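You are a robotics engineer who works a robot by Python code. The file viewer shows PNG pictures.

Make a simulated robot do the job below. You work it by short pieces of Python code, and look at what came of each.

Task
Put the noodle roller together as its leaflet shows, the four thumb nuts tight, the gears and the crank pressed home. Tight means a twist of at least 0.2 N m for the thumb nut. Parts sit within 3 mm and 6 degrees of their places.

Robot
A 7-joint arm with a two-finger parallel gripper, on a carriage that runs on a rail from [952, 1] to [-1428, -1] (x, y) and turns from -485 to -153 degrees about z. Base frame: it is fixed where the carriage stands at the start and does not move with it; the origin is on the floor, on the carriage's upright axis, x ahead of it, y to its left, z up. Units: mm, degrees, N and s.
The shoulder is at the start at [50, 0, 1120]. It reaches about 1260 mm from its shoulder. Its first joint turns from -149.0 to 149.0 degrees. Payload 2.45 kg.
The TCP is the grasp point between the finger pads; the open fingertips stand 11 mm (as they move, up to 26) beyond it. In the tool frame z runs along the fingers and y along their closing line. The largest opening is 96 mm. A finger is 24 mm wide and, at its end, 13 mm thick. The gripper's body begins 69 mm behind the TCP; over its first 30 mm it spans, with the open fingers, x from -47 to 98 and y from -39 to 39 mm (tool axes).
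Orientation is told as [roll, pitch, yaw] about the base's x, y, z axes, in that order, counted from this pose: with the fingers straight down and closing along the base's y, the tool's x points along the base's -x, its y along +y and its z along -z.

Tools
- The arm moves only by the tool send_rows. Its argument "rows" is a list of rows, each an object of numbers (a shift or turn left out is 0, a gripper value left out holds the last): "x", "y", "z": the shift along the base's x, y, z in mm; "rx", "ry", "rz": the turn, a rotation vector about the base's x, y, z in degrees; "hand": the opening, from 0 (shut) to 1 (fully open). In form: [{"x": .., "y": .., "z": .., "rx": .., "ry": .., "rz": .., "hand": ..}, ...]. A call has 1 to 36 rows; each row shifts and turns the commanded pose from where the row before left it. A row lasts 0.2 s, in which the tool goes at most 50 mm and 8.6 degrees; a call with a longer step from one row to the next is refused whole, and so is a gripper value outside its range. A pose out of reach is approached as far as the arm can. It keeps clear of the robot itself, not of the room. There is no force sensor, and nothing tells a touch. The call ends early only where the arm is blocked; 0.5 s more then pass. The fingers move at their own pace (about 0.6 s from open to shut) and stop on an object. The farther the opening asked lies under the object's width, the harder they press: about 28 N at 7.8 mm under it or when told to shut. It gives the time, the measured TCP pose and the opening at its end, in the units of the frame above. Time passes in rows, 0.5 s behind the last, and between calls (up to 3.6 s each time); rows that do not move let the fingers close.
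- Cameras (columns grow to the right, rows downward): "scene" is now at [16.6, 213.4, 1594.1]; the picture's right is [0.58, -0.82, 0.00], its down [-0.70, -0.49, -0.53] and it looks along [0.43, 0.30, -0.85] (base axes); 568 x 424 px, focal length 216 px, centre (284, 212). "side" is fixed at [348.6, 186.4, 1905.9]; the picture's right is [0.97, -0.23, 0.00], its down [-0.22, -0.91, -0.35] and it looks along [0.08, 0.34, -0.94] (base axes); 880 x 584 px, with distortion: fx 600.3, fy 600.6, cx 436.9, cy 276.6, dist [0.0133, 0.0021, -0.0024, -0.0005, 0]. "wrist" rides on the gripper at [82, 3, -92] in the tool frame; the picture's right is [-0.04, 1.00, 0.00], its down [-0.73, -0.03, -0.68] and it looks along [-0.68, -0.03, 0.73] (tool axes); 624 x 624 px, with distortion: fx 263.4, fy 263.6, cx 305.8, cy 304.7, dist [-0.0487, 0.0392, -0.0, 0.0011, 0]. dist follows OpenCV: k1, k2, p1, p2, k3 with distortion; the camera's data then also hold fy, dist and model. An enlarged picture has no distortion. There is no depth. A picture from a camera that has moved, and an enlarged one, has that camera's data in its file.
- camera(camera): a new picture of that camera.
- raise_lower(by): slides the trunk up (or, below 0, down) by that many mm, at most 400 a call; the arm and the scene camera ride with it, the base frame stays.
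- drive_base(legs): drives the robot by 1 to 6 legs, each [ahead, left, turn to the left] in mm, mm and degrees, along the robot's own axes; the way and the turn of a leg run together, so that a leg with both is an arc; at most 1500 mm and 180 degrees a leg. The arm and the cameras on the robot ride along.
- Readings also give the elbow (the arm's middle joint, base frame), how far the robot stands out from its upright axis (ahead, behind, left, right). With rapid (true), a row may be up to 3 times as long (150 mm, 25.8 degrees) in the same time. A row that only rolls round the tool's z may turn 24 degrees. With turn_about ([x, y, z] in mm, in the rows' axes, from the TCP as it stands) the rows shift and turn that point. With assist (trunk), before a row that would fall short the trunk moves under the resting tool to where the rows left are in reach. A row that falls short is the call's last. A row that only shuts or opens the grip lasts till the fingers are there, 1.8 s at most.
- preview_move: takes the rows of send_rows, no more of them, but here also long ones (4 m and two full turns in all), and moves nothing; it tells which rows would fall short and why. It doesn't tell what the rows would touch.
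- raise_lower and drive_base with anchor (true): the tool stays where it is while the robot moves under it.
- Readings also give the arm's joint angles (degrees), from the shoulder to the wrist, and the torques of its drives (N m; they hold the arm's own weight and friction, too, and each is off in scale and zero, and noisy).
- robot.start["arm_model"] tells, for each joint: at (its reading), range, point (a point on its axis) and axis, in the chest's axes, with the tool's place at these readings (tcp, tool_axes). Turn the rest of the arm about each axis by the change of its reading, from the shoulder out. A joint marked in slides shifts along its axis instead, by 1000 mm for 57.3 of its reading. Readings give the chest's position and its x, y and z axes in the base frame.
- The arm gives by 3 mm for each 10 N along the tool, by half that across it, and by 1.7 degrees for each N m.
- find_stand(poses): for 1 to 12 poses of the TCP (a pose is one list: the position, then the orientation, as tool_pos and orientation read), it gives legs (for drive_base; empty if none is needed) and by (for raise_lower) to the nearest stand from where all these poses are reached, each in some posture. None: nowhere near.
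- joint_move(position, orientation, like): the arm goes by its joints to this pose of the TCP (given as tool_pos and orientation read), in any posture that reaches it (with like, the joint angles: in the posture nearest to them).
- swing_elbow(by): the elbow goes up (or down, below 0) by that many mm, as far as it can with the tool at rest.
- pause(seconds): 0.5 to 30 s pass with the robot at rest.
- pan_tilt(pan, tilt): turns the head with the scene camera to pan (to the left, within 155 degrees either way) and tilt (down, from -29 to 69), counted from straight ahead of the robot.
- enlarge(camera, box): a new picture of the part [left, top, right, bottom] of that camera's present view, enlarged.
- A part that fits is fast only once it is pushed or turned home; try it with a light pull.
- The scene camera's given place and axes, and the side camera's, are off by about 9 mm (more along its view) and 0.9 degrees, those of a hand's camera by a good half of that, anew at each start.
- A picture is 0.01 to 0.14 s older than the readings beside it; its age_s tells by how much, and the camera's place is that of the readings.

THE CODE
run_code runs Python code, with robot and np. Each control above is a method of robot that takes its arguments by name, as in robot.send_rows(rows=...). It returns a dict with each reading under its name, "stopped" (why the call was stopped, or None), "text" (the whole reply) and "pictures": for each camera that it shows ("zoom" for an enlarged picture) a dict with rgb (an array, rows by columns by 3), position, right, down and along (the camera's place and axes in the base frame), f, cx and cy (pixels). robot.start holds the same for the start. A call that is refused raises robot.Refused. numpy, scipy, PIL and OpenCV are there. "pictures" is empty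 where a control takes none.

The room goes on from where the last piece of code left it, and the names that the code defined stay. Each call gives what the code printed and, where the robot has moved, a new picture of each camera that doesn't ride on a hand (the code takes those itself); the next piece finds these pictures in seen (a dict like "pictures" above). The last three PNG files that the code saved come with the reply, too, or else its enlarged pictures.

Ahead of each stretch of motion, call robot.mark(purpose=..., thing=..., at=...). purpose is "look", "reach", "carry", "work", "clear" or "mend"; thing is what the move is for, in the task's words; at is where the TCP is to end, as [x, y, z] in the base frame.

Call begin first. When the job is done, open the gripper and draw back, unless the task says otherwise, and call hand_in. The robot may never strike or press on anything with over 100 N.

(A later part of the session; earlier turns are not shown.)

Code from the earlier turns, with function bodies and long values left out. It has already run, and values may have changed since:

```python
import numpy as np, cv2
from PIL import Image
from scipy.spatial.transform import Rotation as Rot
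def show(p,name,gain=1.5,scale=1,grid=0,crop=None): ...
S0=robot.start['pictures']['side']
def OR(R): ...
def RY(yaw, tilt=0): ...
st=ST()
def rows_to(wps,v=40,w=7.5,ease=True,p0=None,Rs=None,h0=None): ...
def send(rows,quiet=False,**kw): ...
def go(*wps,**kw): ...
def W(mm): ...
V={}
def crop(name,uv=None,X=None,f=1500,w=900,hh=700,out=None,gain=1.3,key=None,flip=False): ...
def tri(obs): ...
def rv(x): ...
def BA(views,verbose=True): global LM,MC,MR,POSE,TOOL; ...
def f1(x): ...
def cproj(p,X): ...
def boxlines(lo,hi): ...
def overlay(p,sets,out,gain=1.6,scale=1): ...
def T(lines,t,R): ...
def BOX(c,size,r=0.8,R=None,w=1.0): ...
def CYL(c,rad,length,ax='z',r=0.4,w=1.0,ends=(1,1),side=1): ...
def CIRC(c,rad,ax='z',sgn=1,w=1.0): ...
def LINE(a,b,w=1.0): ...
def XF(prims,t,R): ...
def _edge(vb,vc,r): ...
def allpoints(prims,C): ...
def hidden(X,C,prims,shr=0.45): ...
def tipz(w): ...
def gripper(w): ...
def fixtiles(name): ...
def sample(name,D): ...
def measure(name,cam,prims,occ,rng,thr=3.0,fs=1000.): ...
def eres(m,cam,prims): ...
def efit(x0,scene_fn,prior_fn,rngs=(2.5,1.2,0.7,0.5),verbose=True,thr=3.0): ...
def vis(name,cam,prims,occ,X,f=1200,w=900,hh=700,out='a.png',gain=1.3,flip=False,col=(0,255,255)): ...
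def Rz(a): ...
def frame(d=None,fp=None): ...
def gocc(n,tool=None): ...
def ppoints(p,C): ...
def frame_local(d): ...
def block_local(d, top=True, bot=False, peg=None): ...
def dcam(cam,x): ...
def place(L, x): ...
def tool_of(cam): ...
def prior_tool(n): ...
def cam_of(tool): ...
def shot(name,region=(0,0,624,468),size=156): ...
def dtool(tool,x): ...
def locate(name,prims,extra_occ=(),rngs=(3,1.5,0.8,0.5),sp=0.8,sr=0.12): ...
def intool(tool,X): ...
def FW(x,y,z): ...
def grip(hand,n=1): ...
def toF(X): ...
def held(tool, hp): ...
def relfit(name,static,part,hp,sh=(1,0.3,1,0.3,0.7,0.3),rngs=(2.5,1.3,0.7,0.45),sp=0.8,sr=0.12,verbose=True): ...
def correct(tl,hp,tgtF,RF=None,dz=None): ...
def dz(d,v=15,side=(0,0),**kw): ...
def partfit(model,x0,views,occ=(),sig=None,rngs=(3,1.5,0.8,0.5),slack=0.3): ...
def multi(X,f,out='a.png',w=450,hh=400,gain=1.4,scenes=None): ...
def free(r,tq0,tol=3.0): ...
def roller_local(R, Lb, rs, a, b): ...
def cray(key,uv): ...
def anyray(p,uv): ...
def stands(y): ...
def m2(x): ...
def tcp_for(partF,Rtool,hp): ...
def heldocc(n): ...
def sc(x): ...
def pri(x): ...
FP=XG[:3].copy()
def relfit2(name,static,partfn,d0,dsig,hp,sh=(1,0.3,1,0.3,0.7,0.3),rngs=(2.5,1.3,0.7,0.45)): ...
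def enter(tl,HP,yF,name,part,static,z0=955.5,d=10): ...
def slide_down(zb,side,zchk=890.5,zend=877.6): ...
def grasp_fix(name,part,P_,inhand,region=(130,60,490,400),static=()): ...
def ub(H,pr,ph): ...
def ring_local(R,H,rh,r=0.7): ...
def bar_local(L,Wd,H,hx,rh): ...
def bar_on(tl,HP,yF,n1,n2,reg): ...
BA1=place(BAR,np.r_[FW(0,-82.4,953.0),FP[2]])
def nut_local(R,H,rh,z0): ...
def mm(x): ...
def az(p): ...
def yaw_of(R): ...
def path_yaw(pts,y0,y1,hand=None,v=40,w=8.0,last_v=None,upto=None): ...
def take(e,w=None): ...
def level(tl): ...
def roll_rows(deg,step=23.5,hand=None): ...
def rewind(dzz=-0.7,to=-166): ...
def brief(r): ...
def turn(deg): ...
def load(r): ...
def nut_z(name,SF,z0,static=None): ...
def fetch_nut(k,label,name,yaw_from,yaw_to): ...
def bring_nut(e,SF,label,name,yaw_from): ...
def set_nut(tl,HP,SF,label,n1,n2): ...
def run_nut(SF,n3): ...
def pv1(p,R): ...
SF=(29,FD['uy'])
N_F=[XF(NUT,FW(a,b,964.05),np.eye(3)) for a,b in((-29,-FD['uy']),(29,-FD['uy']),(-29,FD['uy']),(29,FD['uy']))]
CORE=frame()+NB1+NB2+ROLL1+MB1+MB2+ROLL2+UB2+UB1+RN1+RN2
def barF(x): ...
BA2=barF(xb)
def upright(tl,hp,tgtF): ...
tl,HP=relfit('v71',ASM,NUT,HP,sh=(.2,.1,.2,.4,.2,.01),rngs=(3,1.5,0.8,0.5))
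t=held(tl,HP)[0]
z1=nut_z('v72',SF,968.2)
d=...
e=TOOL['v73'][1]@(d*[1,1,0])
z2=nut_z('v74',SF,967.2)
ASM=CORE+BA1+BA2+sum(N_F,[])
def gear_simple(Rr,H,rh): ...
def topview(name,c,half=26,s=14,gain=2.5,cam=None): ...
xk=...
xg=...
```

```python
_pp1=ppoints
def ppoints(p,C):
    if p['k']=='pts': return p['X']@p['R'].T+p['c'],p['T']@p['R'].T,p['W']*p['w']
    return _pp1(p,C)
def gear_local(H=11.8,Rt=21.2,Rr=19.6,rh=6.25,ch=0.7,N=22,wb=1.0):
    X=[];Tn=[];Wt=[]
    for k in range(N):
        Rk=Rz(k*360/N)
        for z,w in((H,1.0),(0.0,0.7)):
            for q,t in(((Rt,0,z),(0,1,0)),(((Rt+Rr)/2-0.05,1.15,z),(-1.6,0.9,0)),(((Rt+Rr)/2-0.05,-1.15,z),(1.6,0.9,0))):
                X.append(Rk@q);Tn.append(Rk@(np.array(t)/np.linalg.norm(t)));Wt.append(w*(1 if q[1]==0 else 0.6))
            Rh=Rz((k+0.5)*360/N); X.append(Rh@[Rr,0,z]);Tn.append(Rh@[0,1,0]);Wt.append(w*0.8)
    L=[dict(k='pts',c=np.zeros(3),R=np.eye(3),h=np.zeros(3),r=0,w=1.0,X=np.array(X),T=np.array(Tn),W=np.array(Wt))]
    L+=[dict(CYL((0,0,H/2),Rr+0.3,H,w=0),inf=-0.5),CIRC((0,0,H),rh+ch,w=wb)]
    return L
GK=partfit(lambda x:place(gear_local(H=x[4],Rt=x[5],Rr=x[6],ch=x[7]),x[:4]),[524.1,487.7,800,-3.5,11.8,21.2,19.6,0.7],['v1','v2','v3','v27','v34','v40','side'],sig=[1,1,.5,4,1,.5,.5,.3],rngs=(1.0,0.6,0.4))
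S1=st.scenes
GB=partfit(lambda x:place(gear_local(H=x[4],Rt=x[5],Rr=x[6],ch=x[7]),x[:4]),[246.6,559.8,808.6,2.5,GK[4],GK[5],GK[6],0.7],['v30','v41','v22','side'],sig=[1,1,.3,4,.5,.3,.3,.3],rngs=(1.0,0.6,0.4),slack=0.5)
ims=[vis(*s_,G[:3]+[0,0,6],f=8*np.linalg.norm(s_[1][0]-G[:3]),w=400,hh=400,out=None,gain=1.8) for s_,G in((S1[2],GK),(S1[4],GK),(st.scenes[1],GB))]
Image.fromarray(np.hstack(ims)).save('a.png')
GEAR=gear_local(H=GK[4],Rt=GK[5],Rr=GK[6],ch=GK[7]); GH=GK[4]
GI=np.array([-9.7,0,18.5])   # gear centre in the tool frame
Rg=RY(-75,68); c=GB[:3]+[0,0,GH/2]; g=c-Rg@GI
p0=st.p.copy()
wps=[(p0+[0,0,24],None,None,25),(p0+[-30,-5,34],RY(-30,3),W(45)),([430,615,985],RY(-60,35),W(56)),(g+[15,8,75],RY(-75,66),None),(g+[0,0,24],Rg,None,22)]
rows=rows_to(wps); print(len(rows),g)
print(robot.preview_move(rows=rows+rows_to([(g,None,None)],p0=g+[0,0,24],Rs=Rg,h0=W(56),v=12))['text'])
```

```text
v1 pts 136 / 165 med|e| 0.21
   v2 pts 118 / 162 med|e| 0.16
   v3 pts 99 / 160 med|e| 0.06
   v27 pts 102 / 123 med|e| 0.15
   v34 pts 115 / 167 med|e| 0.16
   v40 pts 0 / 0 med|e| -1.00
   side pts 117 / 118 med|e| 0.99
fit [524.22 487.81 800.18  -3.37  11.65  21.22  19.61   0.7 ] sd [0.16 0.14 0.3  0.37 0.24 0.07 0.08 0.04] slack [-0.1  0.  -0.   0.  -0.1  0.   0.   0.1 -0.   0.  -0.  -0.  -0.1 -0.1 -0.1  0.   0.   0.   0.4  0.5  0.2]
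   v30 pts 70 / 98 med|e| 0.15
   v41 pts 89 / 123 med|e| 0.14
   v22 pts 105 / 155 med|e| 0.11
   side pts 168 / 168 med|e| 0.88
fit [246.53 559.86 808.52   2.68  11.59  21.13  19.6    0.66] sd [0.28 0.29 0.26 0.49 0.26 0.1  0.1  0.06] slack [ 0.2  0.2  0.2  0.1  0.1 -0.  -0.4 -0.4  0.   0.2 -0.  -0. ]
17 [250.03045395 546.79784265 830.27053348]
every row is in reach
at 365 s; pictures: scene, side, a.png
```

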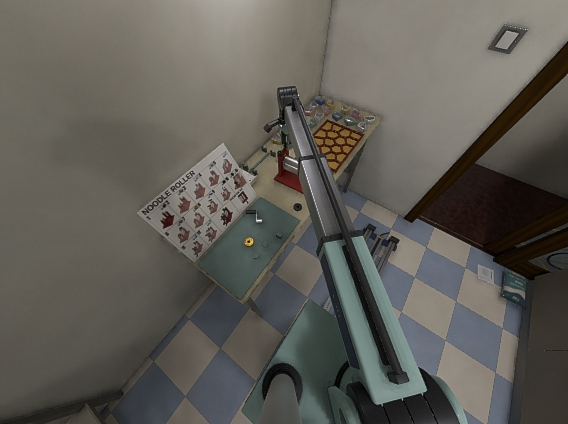

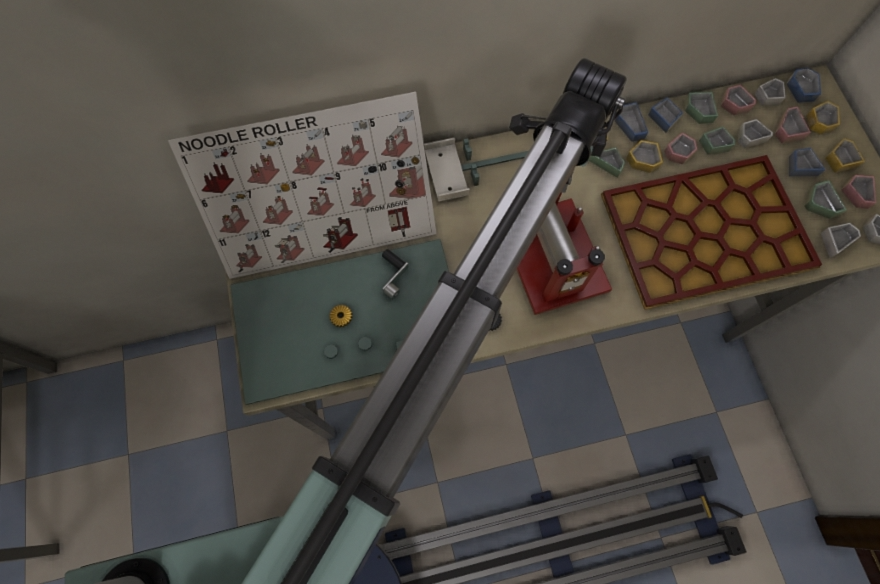

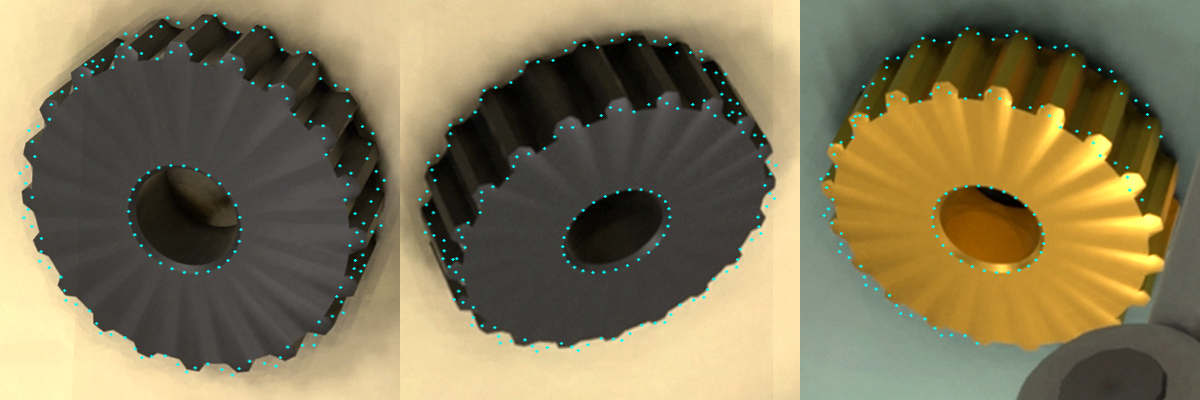

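```python
def gear_local(H=11.8,Rt=21.2,Rr=19.6,rh=6.25,ch=0.7,N=20,wb=1.0):
    X=[];Tn=[];Wt=[]
    for k in range(N):
        Rk=Rz(k*360/N)
        for z,w in((H,1.0),(0.0,0.7)):
            for q,t in(((Rt,0,z),(0,1,0)),(((Rt+Rr)/2-0.05,1.25,z),(-1.6,0.9,0)),(((Rt+Rr)/2-0.05,-1.25,z),(1.6,0.9,0))):
                X.append(Rk@q);Tn.append(Rk@(np.array(t)/np.linalg.norm(t)));Wt.append(w*(1 if q[1]==0 else 0.6))
            Rh=Rz((k+0.5)*360/N); X.append(Rh@[Rr,0,z]);Tn.append(Rh@[0,1,0]);Wt.append(w*0.8)
    L=[dict(k='pts',c=np.zeros(3),R=np.eye(3),h=np.zeros(3),r=0,w=1.0,X=np.array(X),T=np.array(Tn),W=np.array(Wt))]
    L+=[dict(CYL((0,0,H/2),Rr+0.3,H,w=0),inf=-0.5),CIRC((0,0,H),rh+ch,w=wb)]
    return L
GK=partfit(lambda x:place(gear_local(H=x[4],Rt=x[5],Rr=x[6],ch=x[7]),x[:4]),[524.1,487.7,800,-3.8,11.8,21.2,19.6,0.7],['v1','v2','v3','v27','v34'],sig=[1,1,.5,4,1,.5,.5,.3],rngs=(1.0,0.6,0.4))
S1=st.scenes
GB=partfit(lambda x:place(gear_local(H=x[4],Rt=x[5],Rr=x[6],ch=x[7]),x[:4]),[246.6,559.8,808.6,2.0,GK[4],GK[5],GK[6],0.7],['v30','v41','v22','side'],sig=[1,1,.3,4,.5,.3,.3,.3],rngs=(1.0,0.6,0.4),slack=0.5)
ims=[vis(*s_,G[:3]+[0,0,6],f=8*np.linalg.norm(s_[1][0]-G[:3]),w=400,hh=400,out=None,gain=1.8) for s_,G in((S1[2],GK),(S1[4],GK),(st.scenes[1],GB))]
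Image.fromarray(np.hstack(ims)).save('a.png')
GEAR=gear_local(H=GK[4],Rt=GK[5],Rr=GK[6],ch=GK[7]); GH=GK[4]
# clearance of the whole hand along a list of rows
def sdf(X,prims):
    d=np.full(len(X),1e9)
    for p in prims:
        if p['k'] not in('box','cyl'): continue
        o=(X-p['c'])@p['R']
        q=np.abs(o)-p['h'] if p['k']=='box' else np.stack([np.hypot(o[:,0],o[:,1])-p['h'][0],np.abs(o[:,2])-p['h'][2]],1)
        d=np.minimum(d,np.linalg.norm(np.maximum(q,0),axis=1)+np.minimum(q.max(1),0))
    return d
def surf(prims,step=5):
    out=[]
    for p in prims:
        if p['k'] not in('box','cyl'): continue
        ax=[np.linspace(-a,a,max(2,int(2*a/step)+1)) for a in p['h']]
        if p['k']=='box':
            G=np.stack(np.meshgrid(*ax,indexing='ij'),-1).reshape(-1,3); G=G[(np.abs(np.abs(G)-p['h'])<1e-6).any(1)]
        else:
            a=np.linspace(0,2*np.pi,max(10,int(6.3*p['h'][0]/step)),endpoint=False); G=np.array([[p['h'][0]*np.cos(t),p['h'][0]*np.sin(t),z] for t in a for z in ax[2]])
        out.append(G@p['R'].T+p['c'])
    return np.vstack(out)
def hand_parts(w):
    G=gripper(w)
    return dict(fingers=surf([dict(G[1],h=G[1]['h']-[0,.3,0]),G[4]],4),links=surf([G[2],G[3],G[5],G[6]],6),body=surf([BOX((0,0,-100),(44,78,62))],8),motor=surf([BOX((-34,0,-105),(26,40,53))],8),
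        camera=surf([BOX((84,3,-94),(30,30,34)),BOX((50,3,-122),(60,16,16))],8),neck=surf([CYL((0,0,-150),38,40)],10))
lf=np.array([0,147.,266]); lf/=np.linalg.norm(lf)
ROOM=dict(table=[BOX((700,653,780),(1340,478,40))],mat=[BOX((258,553,804),(426,236,9.2))],wall=[BOX((400,997,1000),(3000,200,2000))],
  leaflet=[BOX((257,765,932),(418,6,305),R=np.array([[1,0,0],[0,lf[2],lf[1]],[0,-lf[1],lf[2]]])),BOX((463,850,880),(6,80,160))],
  props=[BOX((350,472,818),(24,32,19)),CYL((280,496,811),14,6),CYL((215.5,495.6,811),14,6)],stands=stands(795.5)+stands(858.3)+[BOX((612,826,803),(262,12,6))])
def clear(rows,extra=None,heldp=None,p0=None,Rs=None,h0=None,thr=15):
    p=(st.p if p0 is None else np.array(p0,float)).copy(); R=(st.R if Rs is None else Rs).copy(); hd=st.h if h0 is None else h0; res={}
    obs=dict(ROOM,roller=ASM,**(extra or {})); cache={}
    for i,q in enumerate(rows):
        p=p+[q.get('x',0),q.get('y',0),q.get('z',0)]; R=rv([q.get('rx',0),q.get('ry',0),q.get('rz',0)])@R; hd=q.get('hand',hd)
        w=max(hd*96,heldp[1] if heldp else 0); key=round(w/2)
        if key not in cache: cache[key]=hand_parts(w)
        parts={k:v@R.T+p for k,v in cache[key].items()}
        if heldp: parts['held']=heldp[0]@R.T+p
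        Wc=p-216.6*R[:,2]; S=np.array([49,0.6,st.last['chest position'][2]]); dv=(Wc-S)/np.linalg.norm(Wc-S)
        for ok_,ob in obs.items():
            for k,X in parts.items():
                d=sdf(X,ob).min()
                if d<res.get((k,ok_),(1e9,))[0]: res[(k,ok_)]=(d,i)
            for k,X,rad in (('wrist',Wc[None],62),('arm',Wc-np.outer(np.arange(20,300,20),dv),55)):
                d=sdf(X,ob).min()-rad
                if d<res.get((k,ok_),(1e9,))[0]: res[(k,ok_)]=(d,i)
    print('rows',len(rows),{f'{a}/{b}':(round(float(d),1),i) for (a,b),(d,i) in res.items() if d<thr})
c=GB[:3]+[0,0,GH/2]; g=c-Rg@GI
wps=[(p0+[0,0,24],None,None,25),(p0+[-30,-5,34],RY(-30,3),W(45)),([430,615,985],RY(-60,35),W(56)),(g+[15,8,75],RY(-75,66),None),(g+[0,0,24],Rg,None,22)]
rows=rows_to(wps); clear(rows+rows_to([(g,None,None)],p0=g+[0,0,24],Rs=Rg,h0=W(56),v=12))
```

```text
v1 pts 151 / 153 med|e| 0.06
   v2 pts 144 / 150 med|e| 0.09
   v3 pts 138 / 149 med|e| 0.10
   v27 pts 113 / 114 med|e| 0.12
   v34 pts 143 / 152 med|e| 0.19
fit [524.22 487.84 800.2   -4.97  11.17  21.32  19.7    0.72] sd [0.16 0.14 0.3  0.22 0.23 0.06 0.07 0.05] slack [-0.1 -0.  -0.  -0.  -0.  -0.  -0.   0.1 -0.   0.1  0.  -0.1  0.  -0.1  0. ]
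   v30 pts 82 / 91 med|e| 0.11
   v41 pts 100 / 116 med|e| 0.08
   v22 pts 136 / 143 med|e| 0.08
   side pts 156 / 156 med|e| 0.70
fit [246.63 559.81 808.53   1.92  11.36  21.21  19.57   0.65] sd [0.28 0.29 0.26 0.29 0.22 0.09 0.09 0.06] slack [ 0.3  0.2  0.1  0.   0.1  0.  -0.3 -0.4  0.  -0.1  0.1  0.1]
rows 19 {'fingers/table': (10.1, 18), 'fingers/mat': (1.5, 18), 'links/mat': (14.2, 18), 'motor/mat': (7.3, 18), 'fingers/props': (13.1, 18), 'links/props': (11.5, 18), 'fingers/roller': (6.1, 0)}
at 365 s; pictures: a.png
```

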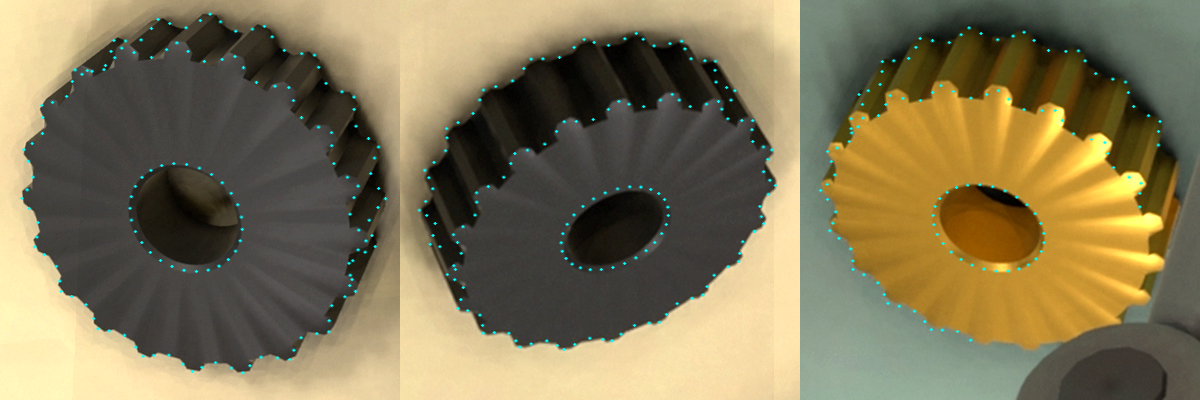

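```python
Rg=RY(-79.7,68); g=c-Rg@GI
wps=[(p0+[0,0,24],None,None,25),(p0+[-30,-5,34],RY(-30,3),W(45)),([430,615,985],RY(-62,35),W(56)),(g+[15,8,78],RY(-79,66),None),(g+[0,1,26],Rg,None,22)]
rows=rows_to(wps); pv=robot.preview_move(rows=rows)['text']; print(pv); clear(rows)
if pv.startswith('every'):
    robot.mark(purpose='reach',thing='brass gear',at=list(map(float,g)))
    r=send(rows); print(r['stands out'])
    shot('v76',(60,60,560,460)); tl=locate('v76',place(GEAR,GB[:4]),sp=1.2); d=intool(tl,c); print(d,'tilt of gear axis in tool',np.degrees(np.arctan2(*(tl[1].T@[0,0,1.])[[0,2]])), (tl[1].T@[0,0,1.])[1]*57.3)
    vis('v76',POSE['v76'],place(GEAR,GB[:4]),gocc('v76'),c,f=800,w=700,hh=600,out='a.png',gain=1.4)
```

```text
every row is in reach
rows 17 {'fingers/roller': (6.2, 0)}
t 368.7 pos [249.9, 546.5, 855.3] ori [1.8, 68.0, -77.8] w 56.4 | err [ 0.9 -1.  -0.7] [ 0.13 -0.66  0.23] | q [-55.9, 57.7, 1.1, 1.1, 93.3, -40.5, 64.8] tq [1.32, 14.72, -15.9, -15.19, 0.64, -0.38, -0.19] chest z 1201.1
[1162.0, 1638.0, 578.0, 218.0]
   v76 pts 144 / 149 med|e| 0.09
v76 tcp [250.25 546.23 854.93] [  1.87  68.   -77.72] vs prior [ 0.65 -0.06 -0.09  0.01 -0.   -0.  ] sd [0.11 0.22 0.47 0.12 0.12 0.12] vs cmd [ 1.2  -1.29 -1.11] [ 0.13 -0.69  0.24]
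[-32.57725447  -1.57184228  28.2788399 ] tilt of gear axis in tool 111.99353577724554 0.7022536235135972
at 369 s; pictures: scene, side, a.png
```

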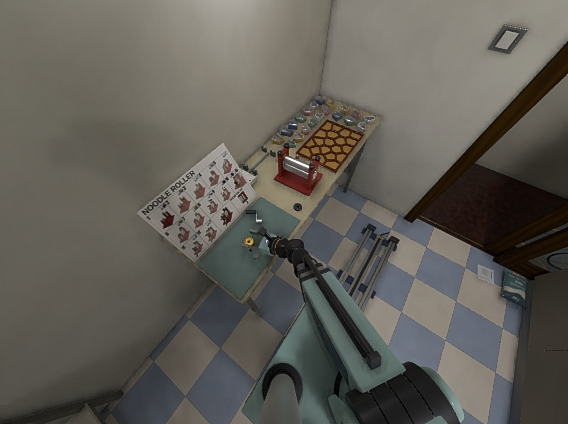

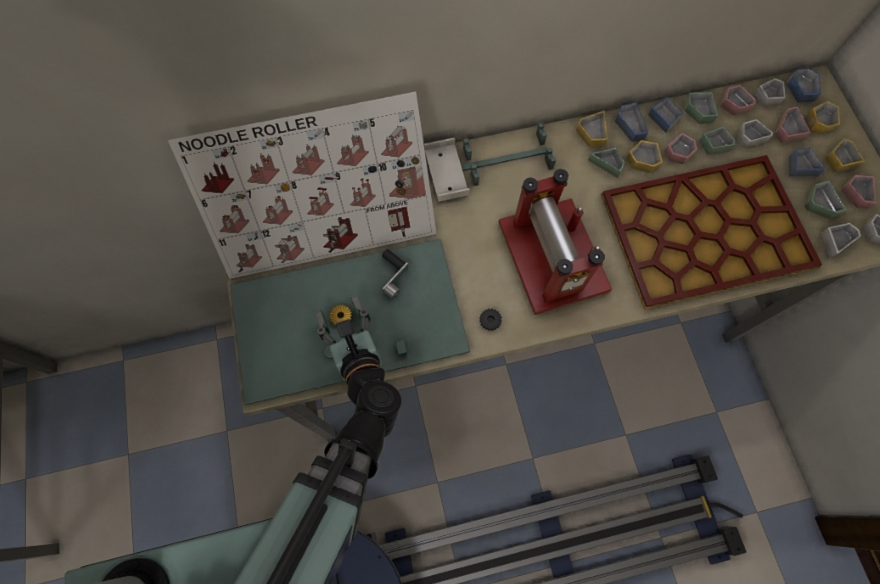

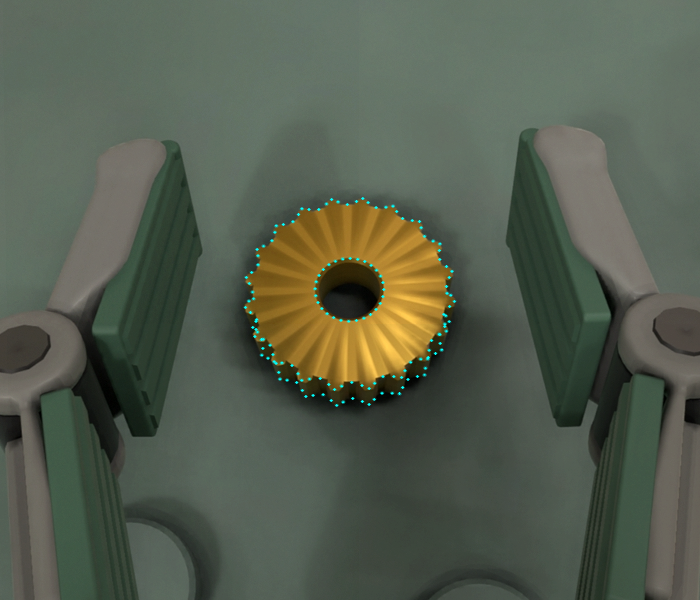

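```python
import inspect
print(st.p,st.h,d,GI,GB,GH,GK)
show(V['v76'],'a.png',1.0,1.5)
```

```text
[249.04990347 547.51338721 856.0420617 ] 0.5833333333333334 [-32.57725447  -1.57184228  28.2788399 ] [-9.7  0.  18.5] [246.63263746 559.81474289 808.5310205    1.92253676  11.35725636  21.2122803   19.57450395   0.64682483] 11.174271681343857 [524.2247484  487.83769067 800.20235688  -4.97150485  11.17427168  21.31904107  19.70340767   0.71797162]
at 369 s; pictures: a.png
```

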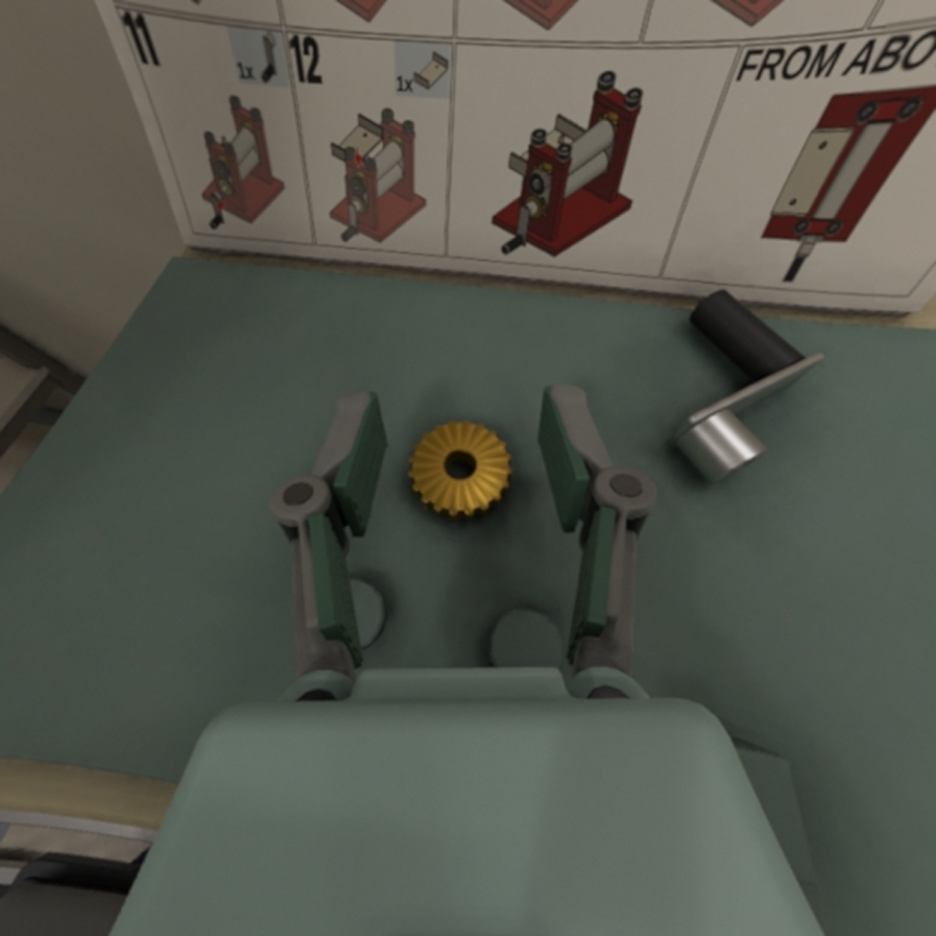

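```python
print({k:[(p.get('type') if isinstance(p,dict) else type(p)) for p in v][:2] for k,v in ROOM.items()})
show(V['v76'],'a.png',1.0,0.5)
```

```text
{'table': [None], 'mat': [None], 'wall': [None], 'leaflet': [None, None], 'props': [None, None], 'stands': [None, None]}
at 369 s; pictures: a.png
```

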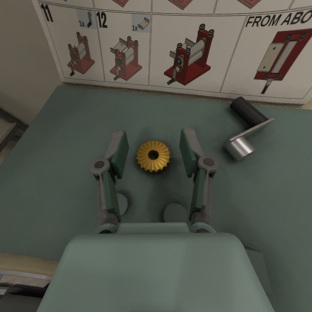

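```python
dR=rv([-0.13,0.69,-0.24]); Rt=dR@tl[1]
c=GB[:3]+[0,0,GH/2]
pt=c-Rt@GI
e=pt-tl[0]; print(e, Rt.T@[0,0,1.])
rows=rows_to([(st.p+e*[1,1,0.55],dR@st.R,W(52)),(st.p+e,None,None)],v=9)
clear(rows,p0=tl[0],Rs=tl[1])
print(len(rows))
```

```text
[ -1.20090831   0.28574943 -24.89005882] [ 0.92720606  0.00000152 -0.37455163]
rows 4 {'fingers/table': (9.9, 3), 'fingers/mat': (1.3, 3), 'links/mat': (13.9, 3), 'motor/mat': (7.3, 3), 'fingers/props': (14.4, 3), 'links/props': (13.3, 3)}
4
at 369 s; pictures: none, as the robot has not moved
```

```python
robot.mark(purpose='reach',thing='brass gear',at=[float(v) for v in st.p+e])
tq0=st.last['joint torques']
r=send(rows); print(np.round(tq0,2),np.round(r['joint torques'],2))
r=grip(0)
shot('v77',(130,60,490,400))
show(V['v77'],'a.png',1.3,1.5)
```

```text
t 369.9 pos [249.0, 545.7, 828.4] ori [-0.3, 68.2, -79.8] w 52.6 | err [ 1.2 -2.1 -2.8] [ 0.31 -0.54  0.42] | q [-55.9, 55.3, 1.5, 1.5, 96.3, -41.0, 61.7] tq [1.95, 14.65, -16.42, -16.03, 0.51, -0.56, -0.18] chest z 1201.1
[  1.32  14.72 -15.9  -15.19   0.64  -0.38  -0.19] [  1.95  14.65 -16.42 -16.03   0.51  -0.56  -0.18]
t 371.0 pos [248.9, 545.6, 828.4] ori [0.0, 68.2, -79.7] w 39.0 | err [ 1.1 -2.2 -2.8] [ 0.33 -0.65  0.24] | q [-55.9, 55.3, 1.5, 1.5, 96.2, -41.0, 61.7] tq [1.74, 15.3, -16.96, -15.98, 0.54, -0.47, -0.15] chest z 1201.1
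at 371 s; pictures: scene, side, a.png
```

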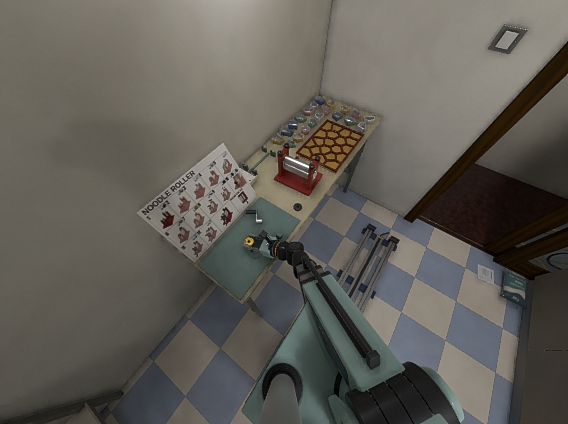

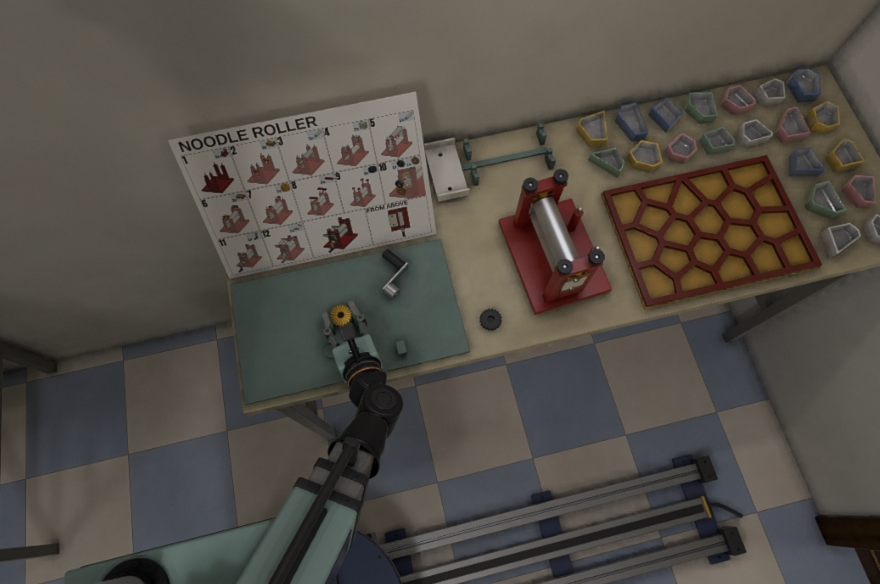

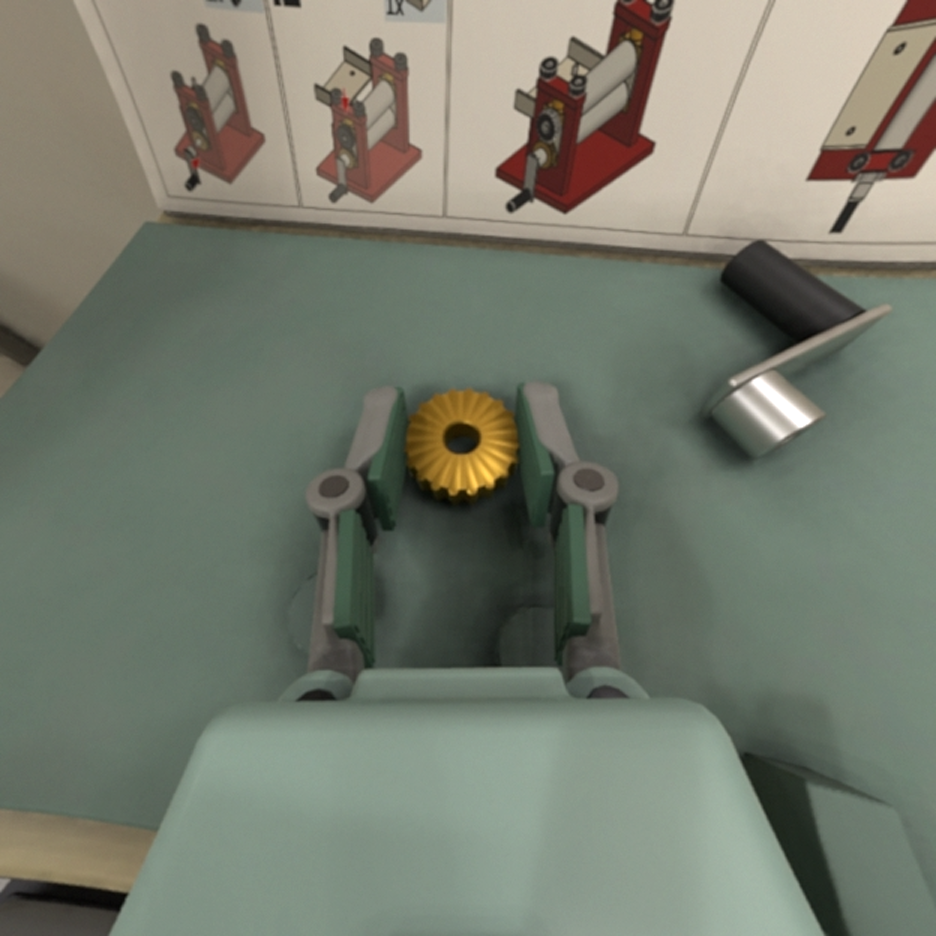

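```python
t0=prior_tool('v77')
HP=(intool(t0,GB),t0[1].T@Rz(GB[3]))
print(HP[0],HP[0]+HP[1]@[0,0,GH/2])
tl,HP=relfit('v77',[],GEAR,HP,sh=(1,1,1,1.5,1.5,1.5),sp=0.05,sr=0.01)
print('centre in tool',HP[0]+HP[1]@[0,0,GH/2],'axis',HP[1][:,2],np.degrees(np.arctan2(-HP[1][2,2],HP[1][0,2])),np.degrees(np.arcsin(HP[1][1,2])))
vis(*st.scene,held(tl,HP)[0],f=2600,w=900,hh=800,out='a.png',gain=1.5)
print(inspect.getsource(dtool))
for p in GEAR[:6]: print({k:(np.round(v,2) if not isinstance(v,str) else v) for k,v in p.items()})
```

```text
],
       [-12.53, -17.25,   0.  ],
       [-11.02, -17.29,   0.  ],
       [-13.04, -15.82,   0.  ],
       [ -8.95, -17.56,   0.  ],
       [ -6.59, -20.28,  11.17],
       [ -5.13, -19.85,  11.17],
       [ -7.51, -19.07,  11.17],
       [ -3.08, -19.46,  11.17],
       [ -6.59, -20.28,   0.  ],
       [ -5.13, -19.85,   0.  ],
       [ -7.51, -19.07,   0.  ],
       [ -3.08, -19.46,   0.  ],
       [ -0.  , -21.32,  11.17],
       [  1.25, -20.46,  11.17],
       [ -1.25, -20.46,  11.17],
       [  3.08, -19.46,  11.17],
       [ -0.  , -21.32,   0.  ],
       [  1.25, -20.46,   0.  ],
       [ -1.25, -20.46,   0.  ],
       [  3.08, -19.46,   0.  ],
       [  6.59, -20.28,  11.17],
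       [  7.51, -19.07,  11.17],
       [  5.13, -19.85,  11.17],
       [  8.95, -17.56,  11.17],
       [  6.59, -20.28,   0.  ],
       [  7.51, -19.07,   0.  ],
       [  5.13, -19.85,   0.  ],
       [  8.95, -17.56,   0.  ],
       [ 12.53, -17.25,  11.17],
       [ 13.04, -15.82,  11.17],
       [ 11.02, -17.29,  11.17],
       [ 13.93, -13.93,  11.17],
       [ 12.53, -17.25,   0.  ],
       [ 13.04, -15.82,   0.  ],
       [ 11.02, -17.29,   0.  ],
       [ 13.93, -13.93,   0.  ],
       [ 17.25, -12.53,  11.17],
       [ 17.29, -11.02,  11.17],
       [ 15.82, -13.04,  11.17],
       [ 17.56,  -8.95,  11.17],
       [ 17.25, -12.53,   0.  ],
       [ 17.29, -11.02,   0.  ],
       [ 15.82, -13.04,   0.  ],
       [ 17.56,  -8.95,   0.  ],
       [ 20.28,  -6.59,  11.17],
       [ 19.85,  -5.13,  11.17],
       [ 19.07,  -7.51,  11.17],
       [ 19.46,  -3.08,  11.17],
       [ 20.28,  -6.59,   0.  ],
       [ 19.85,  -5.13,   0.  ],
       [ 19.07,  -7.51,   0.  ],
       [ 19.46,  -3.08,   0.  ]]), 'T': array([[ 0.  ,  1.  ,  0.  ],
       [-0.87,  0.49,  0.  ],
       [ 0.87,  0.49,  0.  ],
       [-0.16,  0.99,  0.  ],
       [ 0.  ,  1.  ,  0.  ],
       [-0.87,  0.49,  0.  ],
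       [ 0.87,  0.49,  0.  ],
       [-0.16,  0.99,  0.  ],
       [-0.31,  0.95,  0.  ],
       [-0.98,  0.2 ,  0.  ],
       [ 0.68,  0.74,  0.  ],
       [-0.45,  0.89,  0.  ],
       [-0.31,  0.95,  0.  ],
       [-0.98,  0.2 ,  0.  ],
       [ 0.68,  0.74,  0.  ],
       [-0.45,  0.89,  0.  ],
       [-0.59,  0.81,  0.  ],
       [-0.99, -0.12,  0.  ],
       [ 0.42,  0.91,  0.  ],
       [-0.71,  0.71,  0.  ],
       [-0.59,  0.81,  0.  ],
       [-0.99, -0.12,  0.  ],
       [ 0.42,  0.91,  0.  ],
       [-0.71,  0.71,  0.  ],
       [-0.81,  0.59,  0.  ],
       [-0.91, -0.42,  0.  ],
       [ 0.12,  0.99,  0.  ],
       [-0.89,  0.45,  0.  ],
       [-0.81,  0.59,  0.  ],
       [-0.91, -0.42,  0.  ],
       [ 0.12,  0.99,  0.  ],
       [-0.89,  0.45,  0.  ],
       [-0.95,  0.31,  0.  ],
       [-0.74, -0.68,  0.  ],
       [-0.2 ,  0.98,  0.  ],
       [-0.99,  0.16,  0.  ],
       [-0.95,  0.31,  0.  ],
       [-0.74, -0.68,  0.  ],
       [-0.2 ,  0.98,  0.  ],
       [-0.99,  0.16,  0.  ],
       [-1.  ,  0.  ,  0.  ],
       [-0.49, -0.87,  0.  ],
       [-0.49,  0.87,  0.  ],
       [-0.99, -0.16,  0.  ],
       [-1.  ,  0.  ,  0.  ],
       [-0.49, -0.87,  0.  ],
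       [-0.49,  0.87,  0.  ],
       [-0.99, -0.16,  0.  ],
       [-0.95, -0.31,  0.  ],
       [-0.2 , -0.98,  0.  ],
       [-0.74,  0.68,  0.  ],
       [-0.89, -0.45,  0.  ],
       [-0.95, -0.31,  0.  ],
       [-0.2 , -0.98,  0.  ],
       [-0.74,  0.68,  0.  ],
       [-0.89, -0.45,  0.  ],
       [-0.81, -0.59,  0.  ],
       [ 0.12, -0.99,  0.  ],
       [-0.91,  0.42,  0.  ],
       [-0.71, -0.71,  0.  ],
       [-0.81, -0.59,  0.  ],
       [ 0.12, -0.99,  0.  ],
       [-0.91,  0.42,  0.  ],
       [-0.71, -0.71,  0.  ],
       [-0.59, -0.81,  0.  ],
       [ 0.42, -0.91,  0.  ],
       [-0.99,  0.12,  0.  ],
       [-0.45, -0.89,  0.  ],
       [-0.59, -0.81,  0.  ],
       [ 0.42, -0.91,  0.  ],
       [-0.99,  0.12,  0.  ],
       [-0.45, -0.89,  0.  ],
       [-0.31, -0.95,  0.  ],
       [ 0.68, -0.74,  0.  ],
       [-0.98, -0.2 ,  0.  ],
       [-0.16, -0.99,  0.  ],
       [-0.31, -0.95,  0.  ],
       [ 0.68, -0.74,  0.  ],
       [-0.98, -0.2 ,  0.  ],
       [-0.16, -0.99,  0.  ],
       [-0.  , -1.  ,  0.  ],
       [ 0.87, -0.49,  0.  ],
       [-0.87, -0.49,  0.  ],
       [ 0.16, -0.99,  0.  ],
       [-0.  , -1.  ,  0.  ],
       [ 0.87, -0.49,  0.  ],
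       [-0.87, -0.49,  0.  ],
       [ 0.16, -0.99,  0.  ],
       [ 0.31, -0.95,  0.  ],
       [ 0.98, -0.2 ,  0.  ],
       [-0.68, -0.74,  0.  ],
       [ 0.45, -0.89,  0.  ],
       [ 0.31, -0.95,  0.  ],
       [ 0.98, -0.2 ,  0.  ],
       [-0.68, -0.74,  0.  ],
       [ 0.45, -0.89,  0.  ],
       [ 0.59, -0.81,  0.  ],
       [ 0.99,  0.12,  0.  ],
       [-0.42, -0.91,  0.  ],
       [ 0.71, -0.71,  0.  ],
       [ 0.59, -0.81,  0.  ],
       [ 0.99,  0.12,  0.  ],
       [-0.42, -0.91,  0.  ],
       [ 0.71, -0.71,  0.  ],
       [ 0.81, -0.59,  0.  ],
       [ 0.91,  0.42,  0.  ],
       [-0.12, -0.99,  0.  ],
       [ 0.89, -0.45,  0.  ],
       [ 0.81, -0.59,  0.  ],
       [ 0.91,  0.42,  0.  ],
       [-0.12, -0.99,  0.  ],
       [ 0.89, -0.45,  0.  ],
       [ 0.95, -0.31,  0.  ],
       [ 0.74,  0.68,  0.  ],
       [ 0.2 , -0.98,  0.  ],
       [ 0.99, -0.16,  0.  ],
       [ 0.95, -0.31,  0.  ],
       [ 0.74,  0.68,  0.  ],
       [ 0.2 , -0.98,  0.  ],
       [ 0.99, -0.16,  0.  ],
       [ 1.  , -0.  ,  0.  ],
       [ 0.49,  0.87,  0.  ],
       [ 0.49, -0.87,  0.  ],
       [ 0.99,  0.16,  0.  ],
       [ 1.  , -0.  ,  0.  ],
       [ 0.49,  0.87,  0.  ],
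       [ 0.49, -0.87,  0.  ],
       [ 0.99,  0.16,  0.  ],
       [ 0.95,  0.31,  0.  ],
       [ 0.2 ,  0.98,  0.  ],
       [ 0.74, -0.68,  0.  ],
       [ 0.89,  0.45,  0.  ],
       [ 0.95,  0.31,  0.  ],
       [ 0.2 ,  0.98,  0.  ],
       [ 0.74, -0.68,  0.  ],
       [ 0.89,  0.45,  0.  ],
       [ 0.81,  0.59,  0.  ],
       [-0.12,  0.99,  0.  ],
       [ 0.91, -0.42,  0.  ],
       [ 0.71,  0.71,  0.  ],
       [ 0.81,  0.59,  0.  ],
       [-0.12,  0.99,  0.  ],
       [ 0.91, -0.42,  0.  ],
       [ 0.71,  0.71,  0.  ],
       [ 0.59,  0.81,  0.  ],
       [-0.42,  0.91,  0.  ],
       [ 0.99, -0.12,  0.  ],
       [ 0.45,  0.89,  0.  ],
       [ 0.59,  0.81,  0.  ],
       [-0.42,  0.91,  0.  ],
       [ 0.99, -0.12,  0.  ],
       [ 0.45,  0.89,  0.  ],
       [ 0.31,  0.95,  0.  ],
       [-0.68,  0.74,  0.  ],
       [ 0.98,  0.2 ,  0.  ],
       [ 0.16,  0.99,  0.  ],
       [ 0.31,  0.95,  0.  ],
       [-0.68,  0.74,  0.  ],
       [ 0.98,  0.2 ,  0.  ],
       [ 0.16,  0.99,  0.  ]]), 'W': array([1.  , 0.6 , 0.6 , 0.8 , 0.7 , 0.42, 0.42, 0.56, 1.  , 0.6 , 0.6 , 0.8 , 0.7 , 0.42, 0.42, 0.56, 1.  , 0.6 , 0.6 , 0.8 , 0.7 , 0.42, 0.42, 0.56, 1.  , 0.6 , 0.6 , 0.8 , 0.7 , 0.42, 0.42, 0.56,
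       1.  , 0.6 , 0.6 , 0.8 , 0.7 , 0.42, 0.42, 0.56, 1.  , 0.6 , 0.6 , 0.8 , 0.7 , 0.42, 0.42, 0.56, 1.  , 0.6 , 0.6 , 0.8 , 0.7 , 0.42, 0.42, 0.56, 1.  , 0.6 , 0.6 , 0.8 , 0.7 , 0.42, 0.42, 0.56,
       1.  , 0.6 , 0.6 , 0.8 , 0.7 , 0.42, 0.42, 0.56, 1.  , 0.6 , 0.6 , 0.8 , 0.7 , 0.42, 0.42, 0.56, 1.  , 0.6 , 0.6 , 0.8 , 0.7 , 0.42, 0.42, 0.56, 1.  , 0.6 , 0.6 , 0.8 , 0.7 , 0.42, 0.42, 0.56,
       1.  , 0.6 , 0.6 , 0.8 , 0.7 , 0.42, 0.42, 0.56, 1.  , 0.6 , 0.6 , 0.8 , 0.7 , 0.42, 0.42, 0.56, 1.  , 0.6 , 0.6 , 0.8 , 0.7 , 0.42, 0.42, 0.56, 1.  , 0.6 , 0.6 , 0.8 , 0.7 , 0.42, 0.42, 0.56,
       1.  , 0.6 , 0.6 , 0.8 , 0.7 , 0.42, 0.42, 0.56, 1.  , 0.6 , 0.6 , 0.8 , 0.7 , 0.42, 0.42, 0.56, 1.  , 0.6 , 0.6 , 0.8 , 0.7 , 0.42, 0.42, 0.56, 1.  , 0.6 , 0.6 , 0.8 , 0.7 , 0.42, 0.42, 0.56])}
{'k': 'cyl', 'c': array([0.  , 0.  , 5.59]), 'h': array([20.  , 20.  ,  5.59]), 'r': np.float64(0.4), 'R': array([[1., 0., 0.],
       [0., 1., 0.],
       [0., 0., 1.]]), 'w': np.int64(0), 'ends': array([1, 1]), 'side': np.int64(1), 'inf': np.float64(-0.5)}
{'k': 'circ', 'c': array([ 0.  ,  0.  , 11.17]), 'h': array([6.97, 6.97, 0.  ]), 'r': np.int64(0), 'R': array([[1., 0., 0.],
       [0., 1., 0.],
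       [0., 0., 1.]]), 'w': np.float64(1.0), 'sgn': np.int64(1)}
at 371 s; pictures: a.png
```

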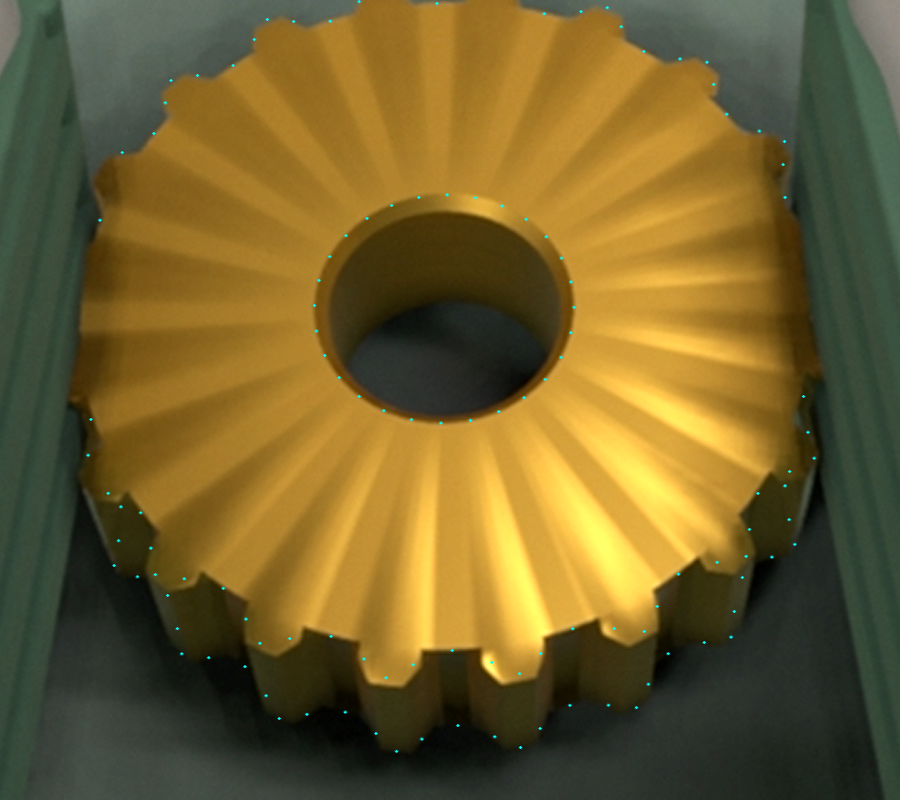

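```python
print('origin',HP[0].round(2),'centre in tool',(HP[0]+HP[1]@[0,0,GH/2]).round(2),'axis',HP[1][:,2].round(4),np.degrees(np.arctan2(-HP[1][2,2],HP[1][0,2])).round(2),np.degrees(np.arcsin(HP[1][1,2])).round(2))
Rp=RY(FP[2]-90,-22)
print('gear axis at place (frame axes)',(Rz(FP[2]).T@Rp@HP[1][:,2]).round(3))
for yF in (140,129,95):
    p=FW(0,yF,877.15)-Rp@HP[0]; Wc=p-216.6*Rp[:,2]
    print(yF,p.round(1),Wc.round(1),np.linalg.norm(Wc-[49,0.6,1201]).round(0))
pH=FW(0,137,877.15)-Rp@HP[0]
print(pv1(pH,Rp))
print(OR(st.R),OR(Rp))
show(V['v77'],'a.png',1.0,0.4)
```

```text
origin [-14.73  -0.16  20.14] centre in tool [-9.51 -0.16 18.13] axis [ 0.9332  0.0002 -0.3593] 21.06 0.01
gear axis at place (frame axes) [ 0.     1.    -0.016]
140 [654.2 746.5 890.3] [ 648.2  827.4 1091.1] 1027.0
129 [655.  735.5 890.3] [ 649.   816.4 1091.1] 1019.0
95 [657.5 701.6 890.3] [ 651.5  782.5 1091.1] 993.0
every row is in reach
[ -1.87320897  67.98335582 -81.67673192] [  0.         -22.         -85.77792375]
at 371 s; pictures: scene, side, a.png
```

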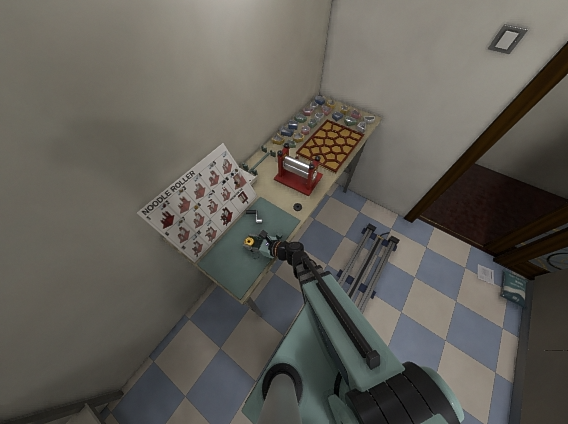

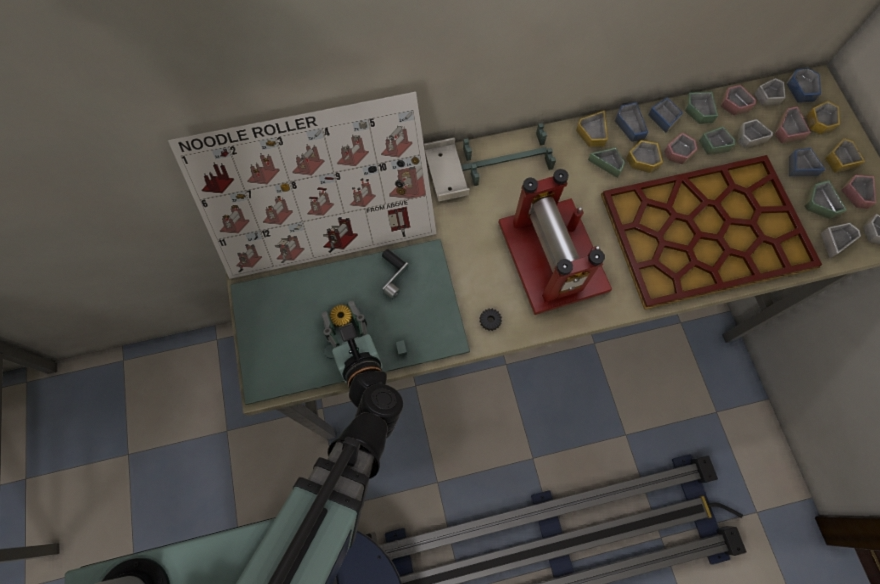

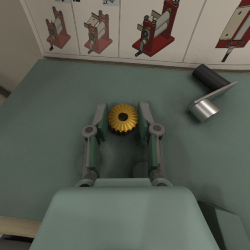

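```python
GP=surf([CYL((0,0,GH/2),21.3,GH)],3)@HP[1].T+HP[0]
Rp=RY(FP[2]-90,-21.3)
def slerp(Ra,Rb,a): return Rot.from_rotvec(a*Rot.from_matrix(Rb@Ra.T).as_rotvec()).as_matrix()@Ra
pA=FW(-52,138,879)-Rp@HP[0]; print(pA)
R_0=st.R.copy()
wps=[(st.p+[4,0,30],None,None,25),([300,565,915],slerp(R_0,Rp,0.12),None),([450,640,950],slerp(R_0,Rp,0.55),None),([555,712,930],slerp(R_0,Rp,0.93),None),(pA,Rp,None,30)]
rows=rows_to(wps,v=42,w=8)
clear(rows,heldp=(GP,39))
print(robot.preview_move(rows=rows)['text'])
show(V['v77'],'a.png',1.0,0.4)
```

```text
[602.46459562 740.49483923 892.41448252]
rows 16 {'fingers/mat': (14.4, 0), 'held/mat': (13.9, 0)}
every row is in reach
at 371 s; pictures: scene, side, a.png
```

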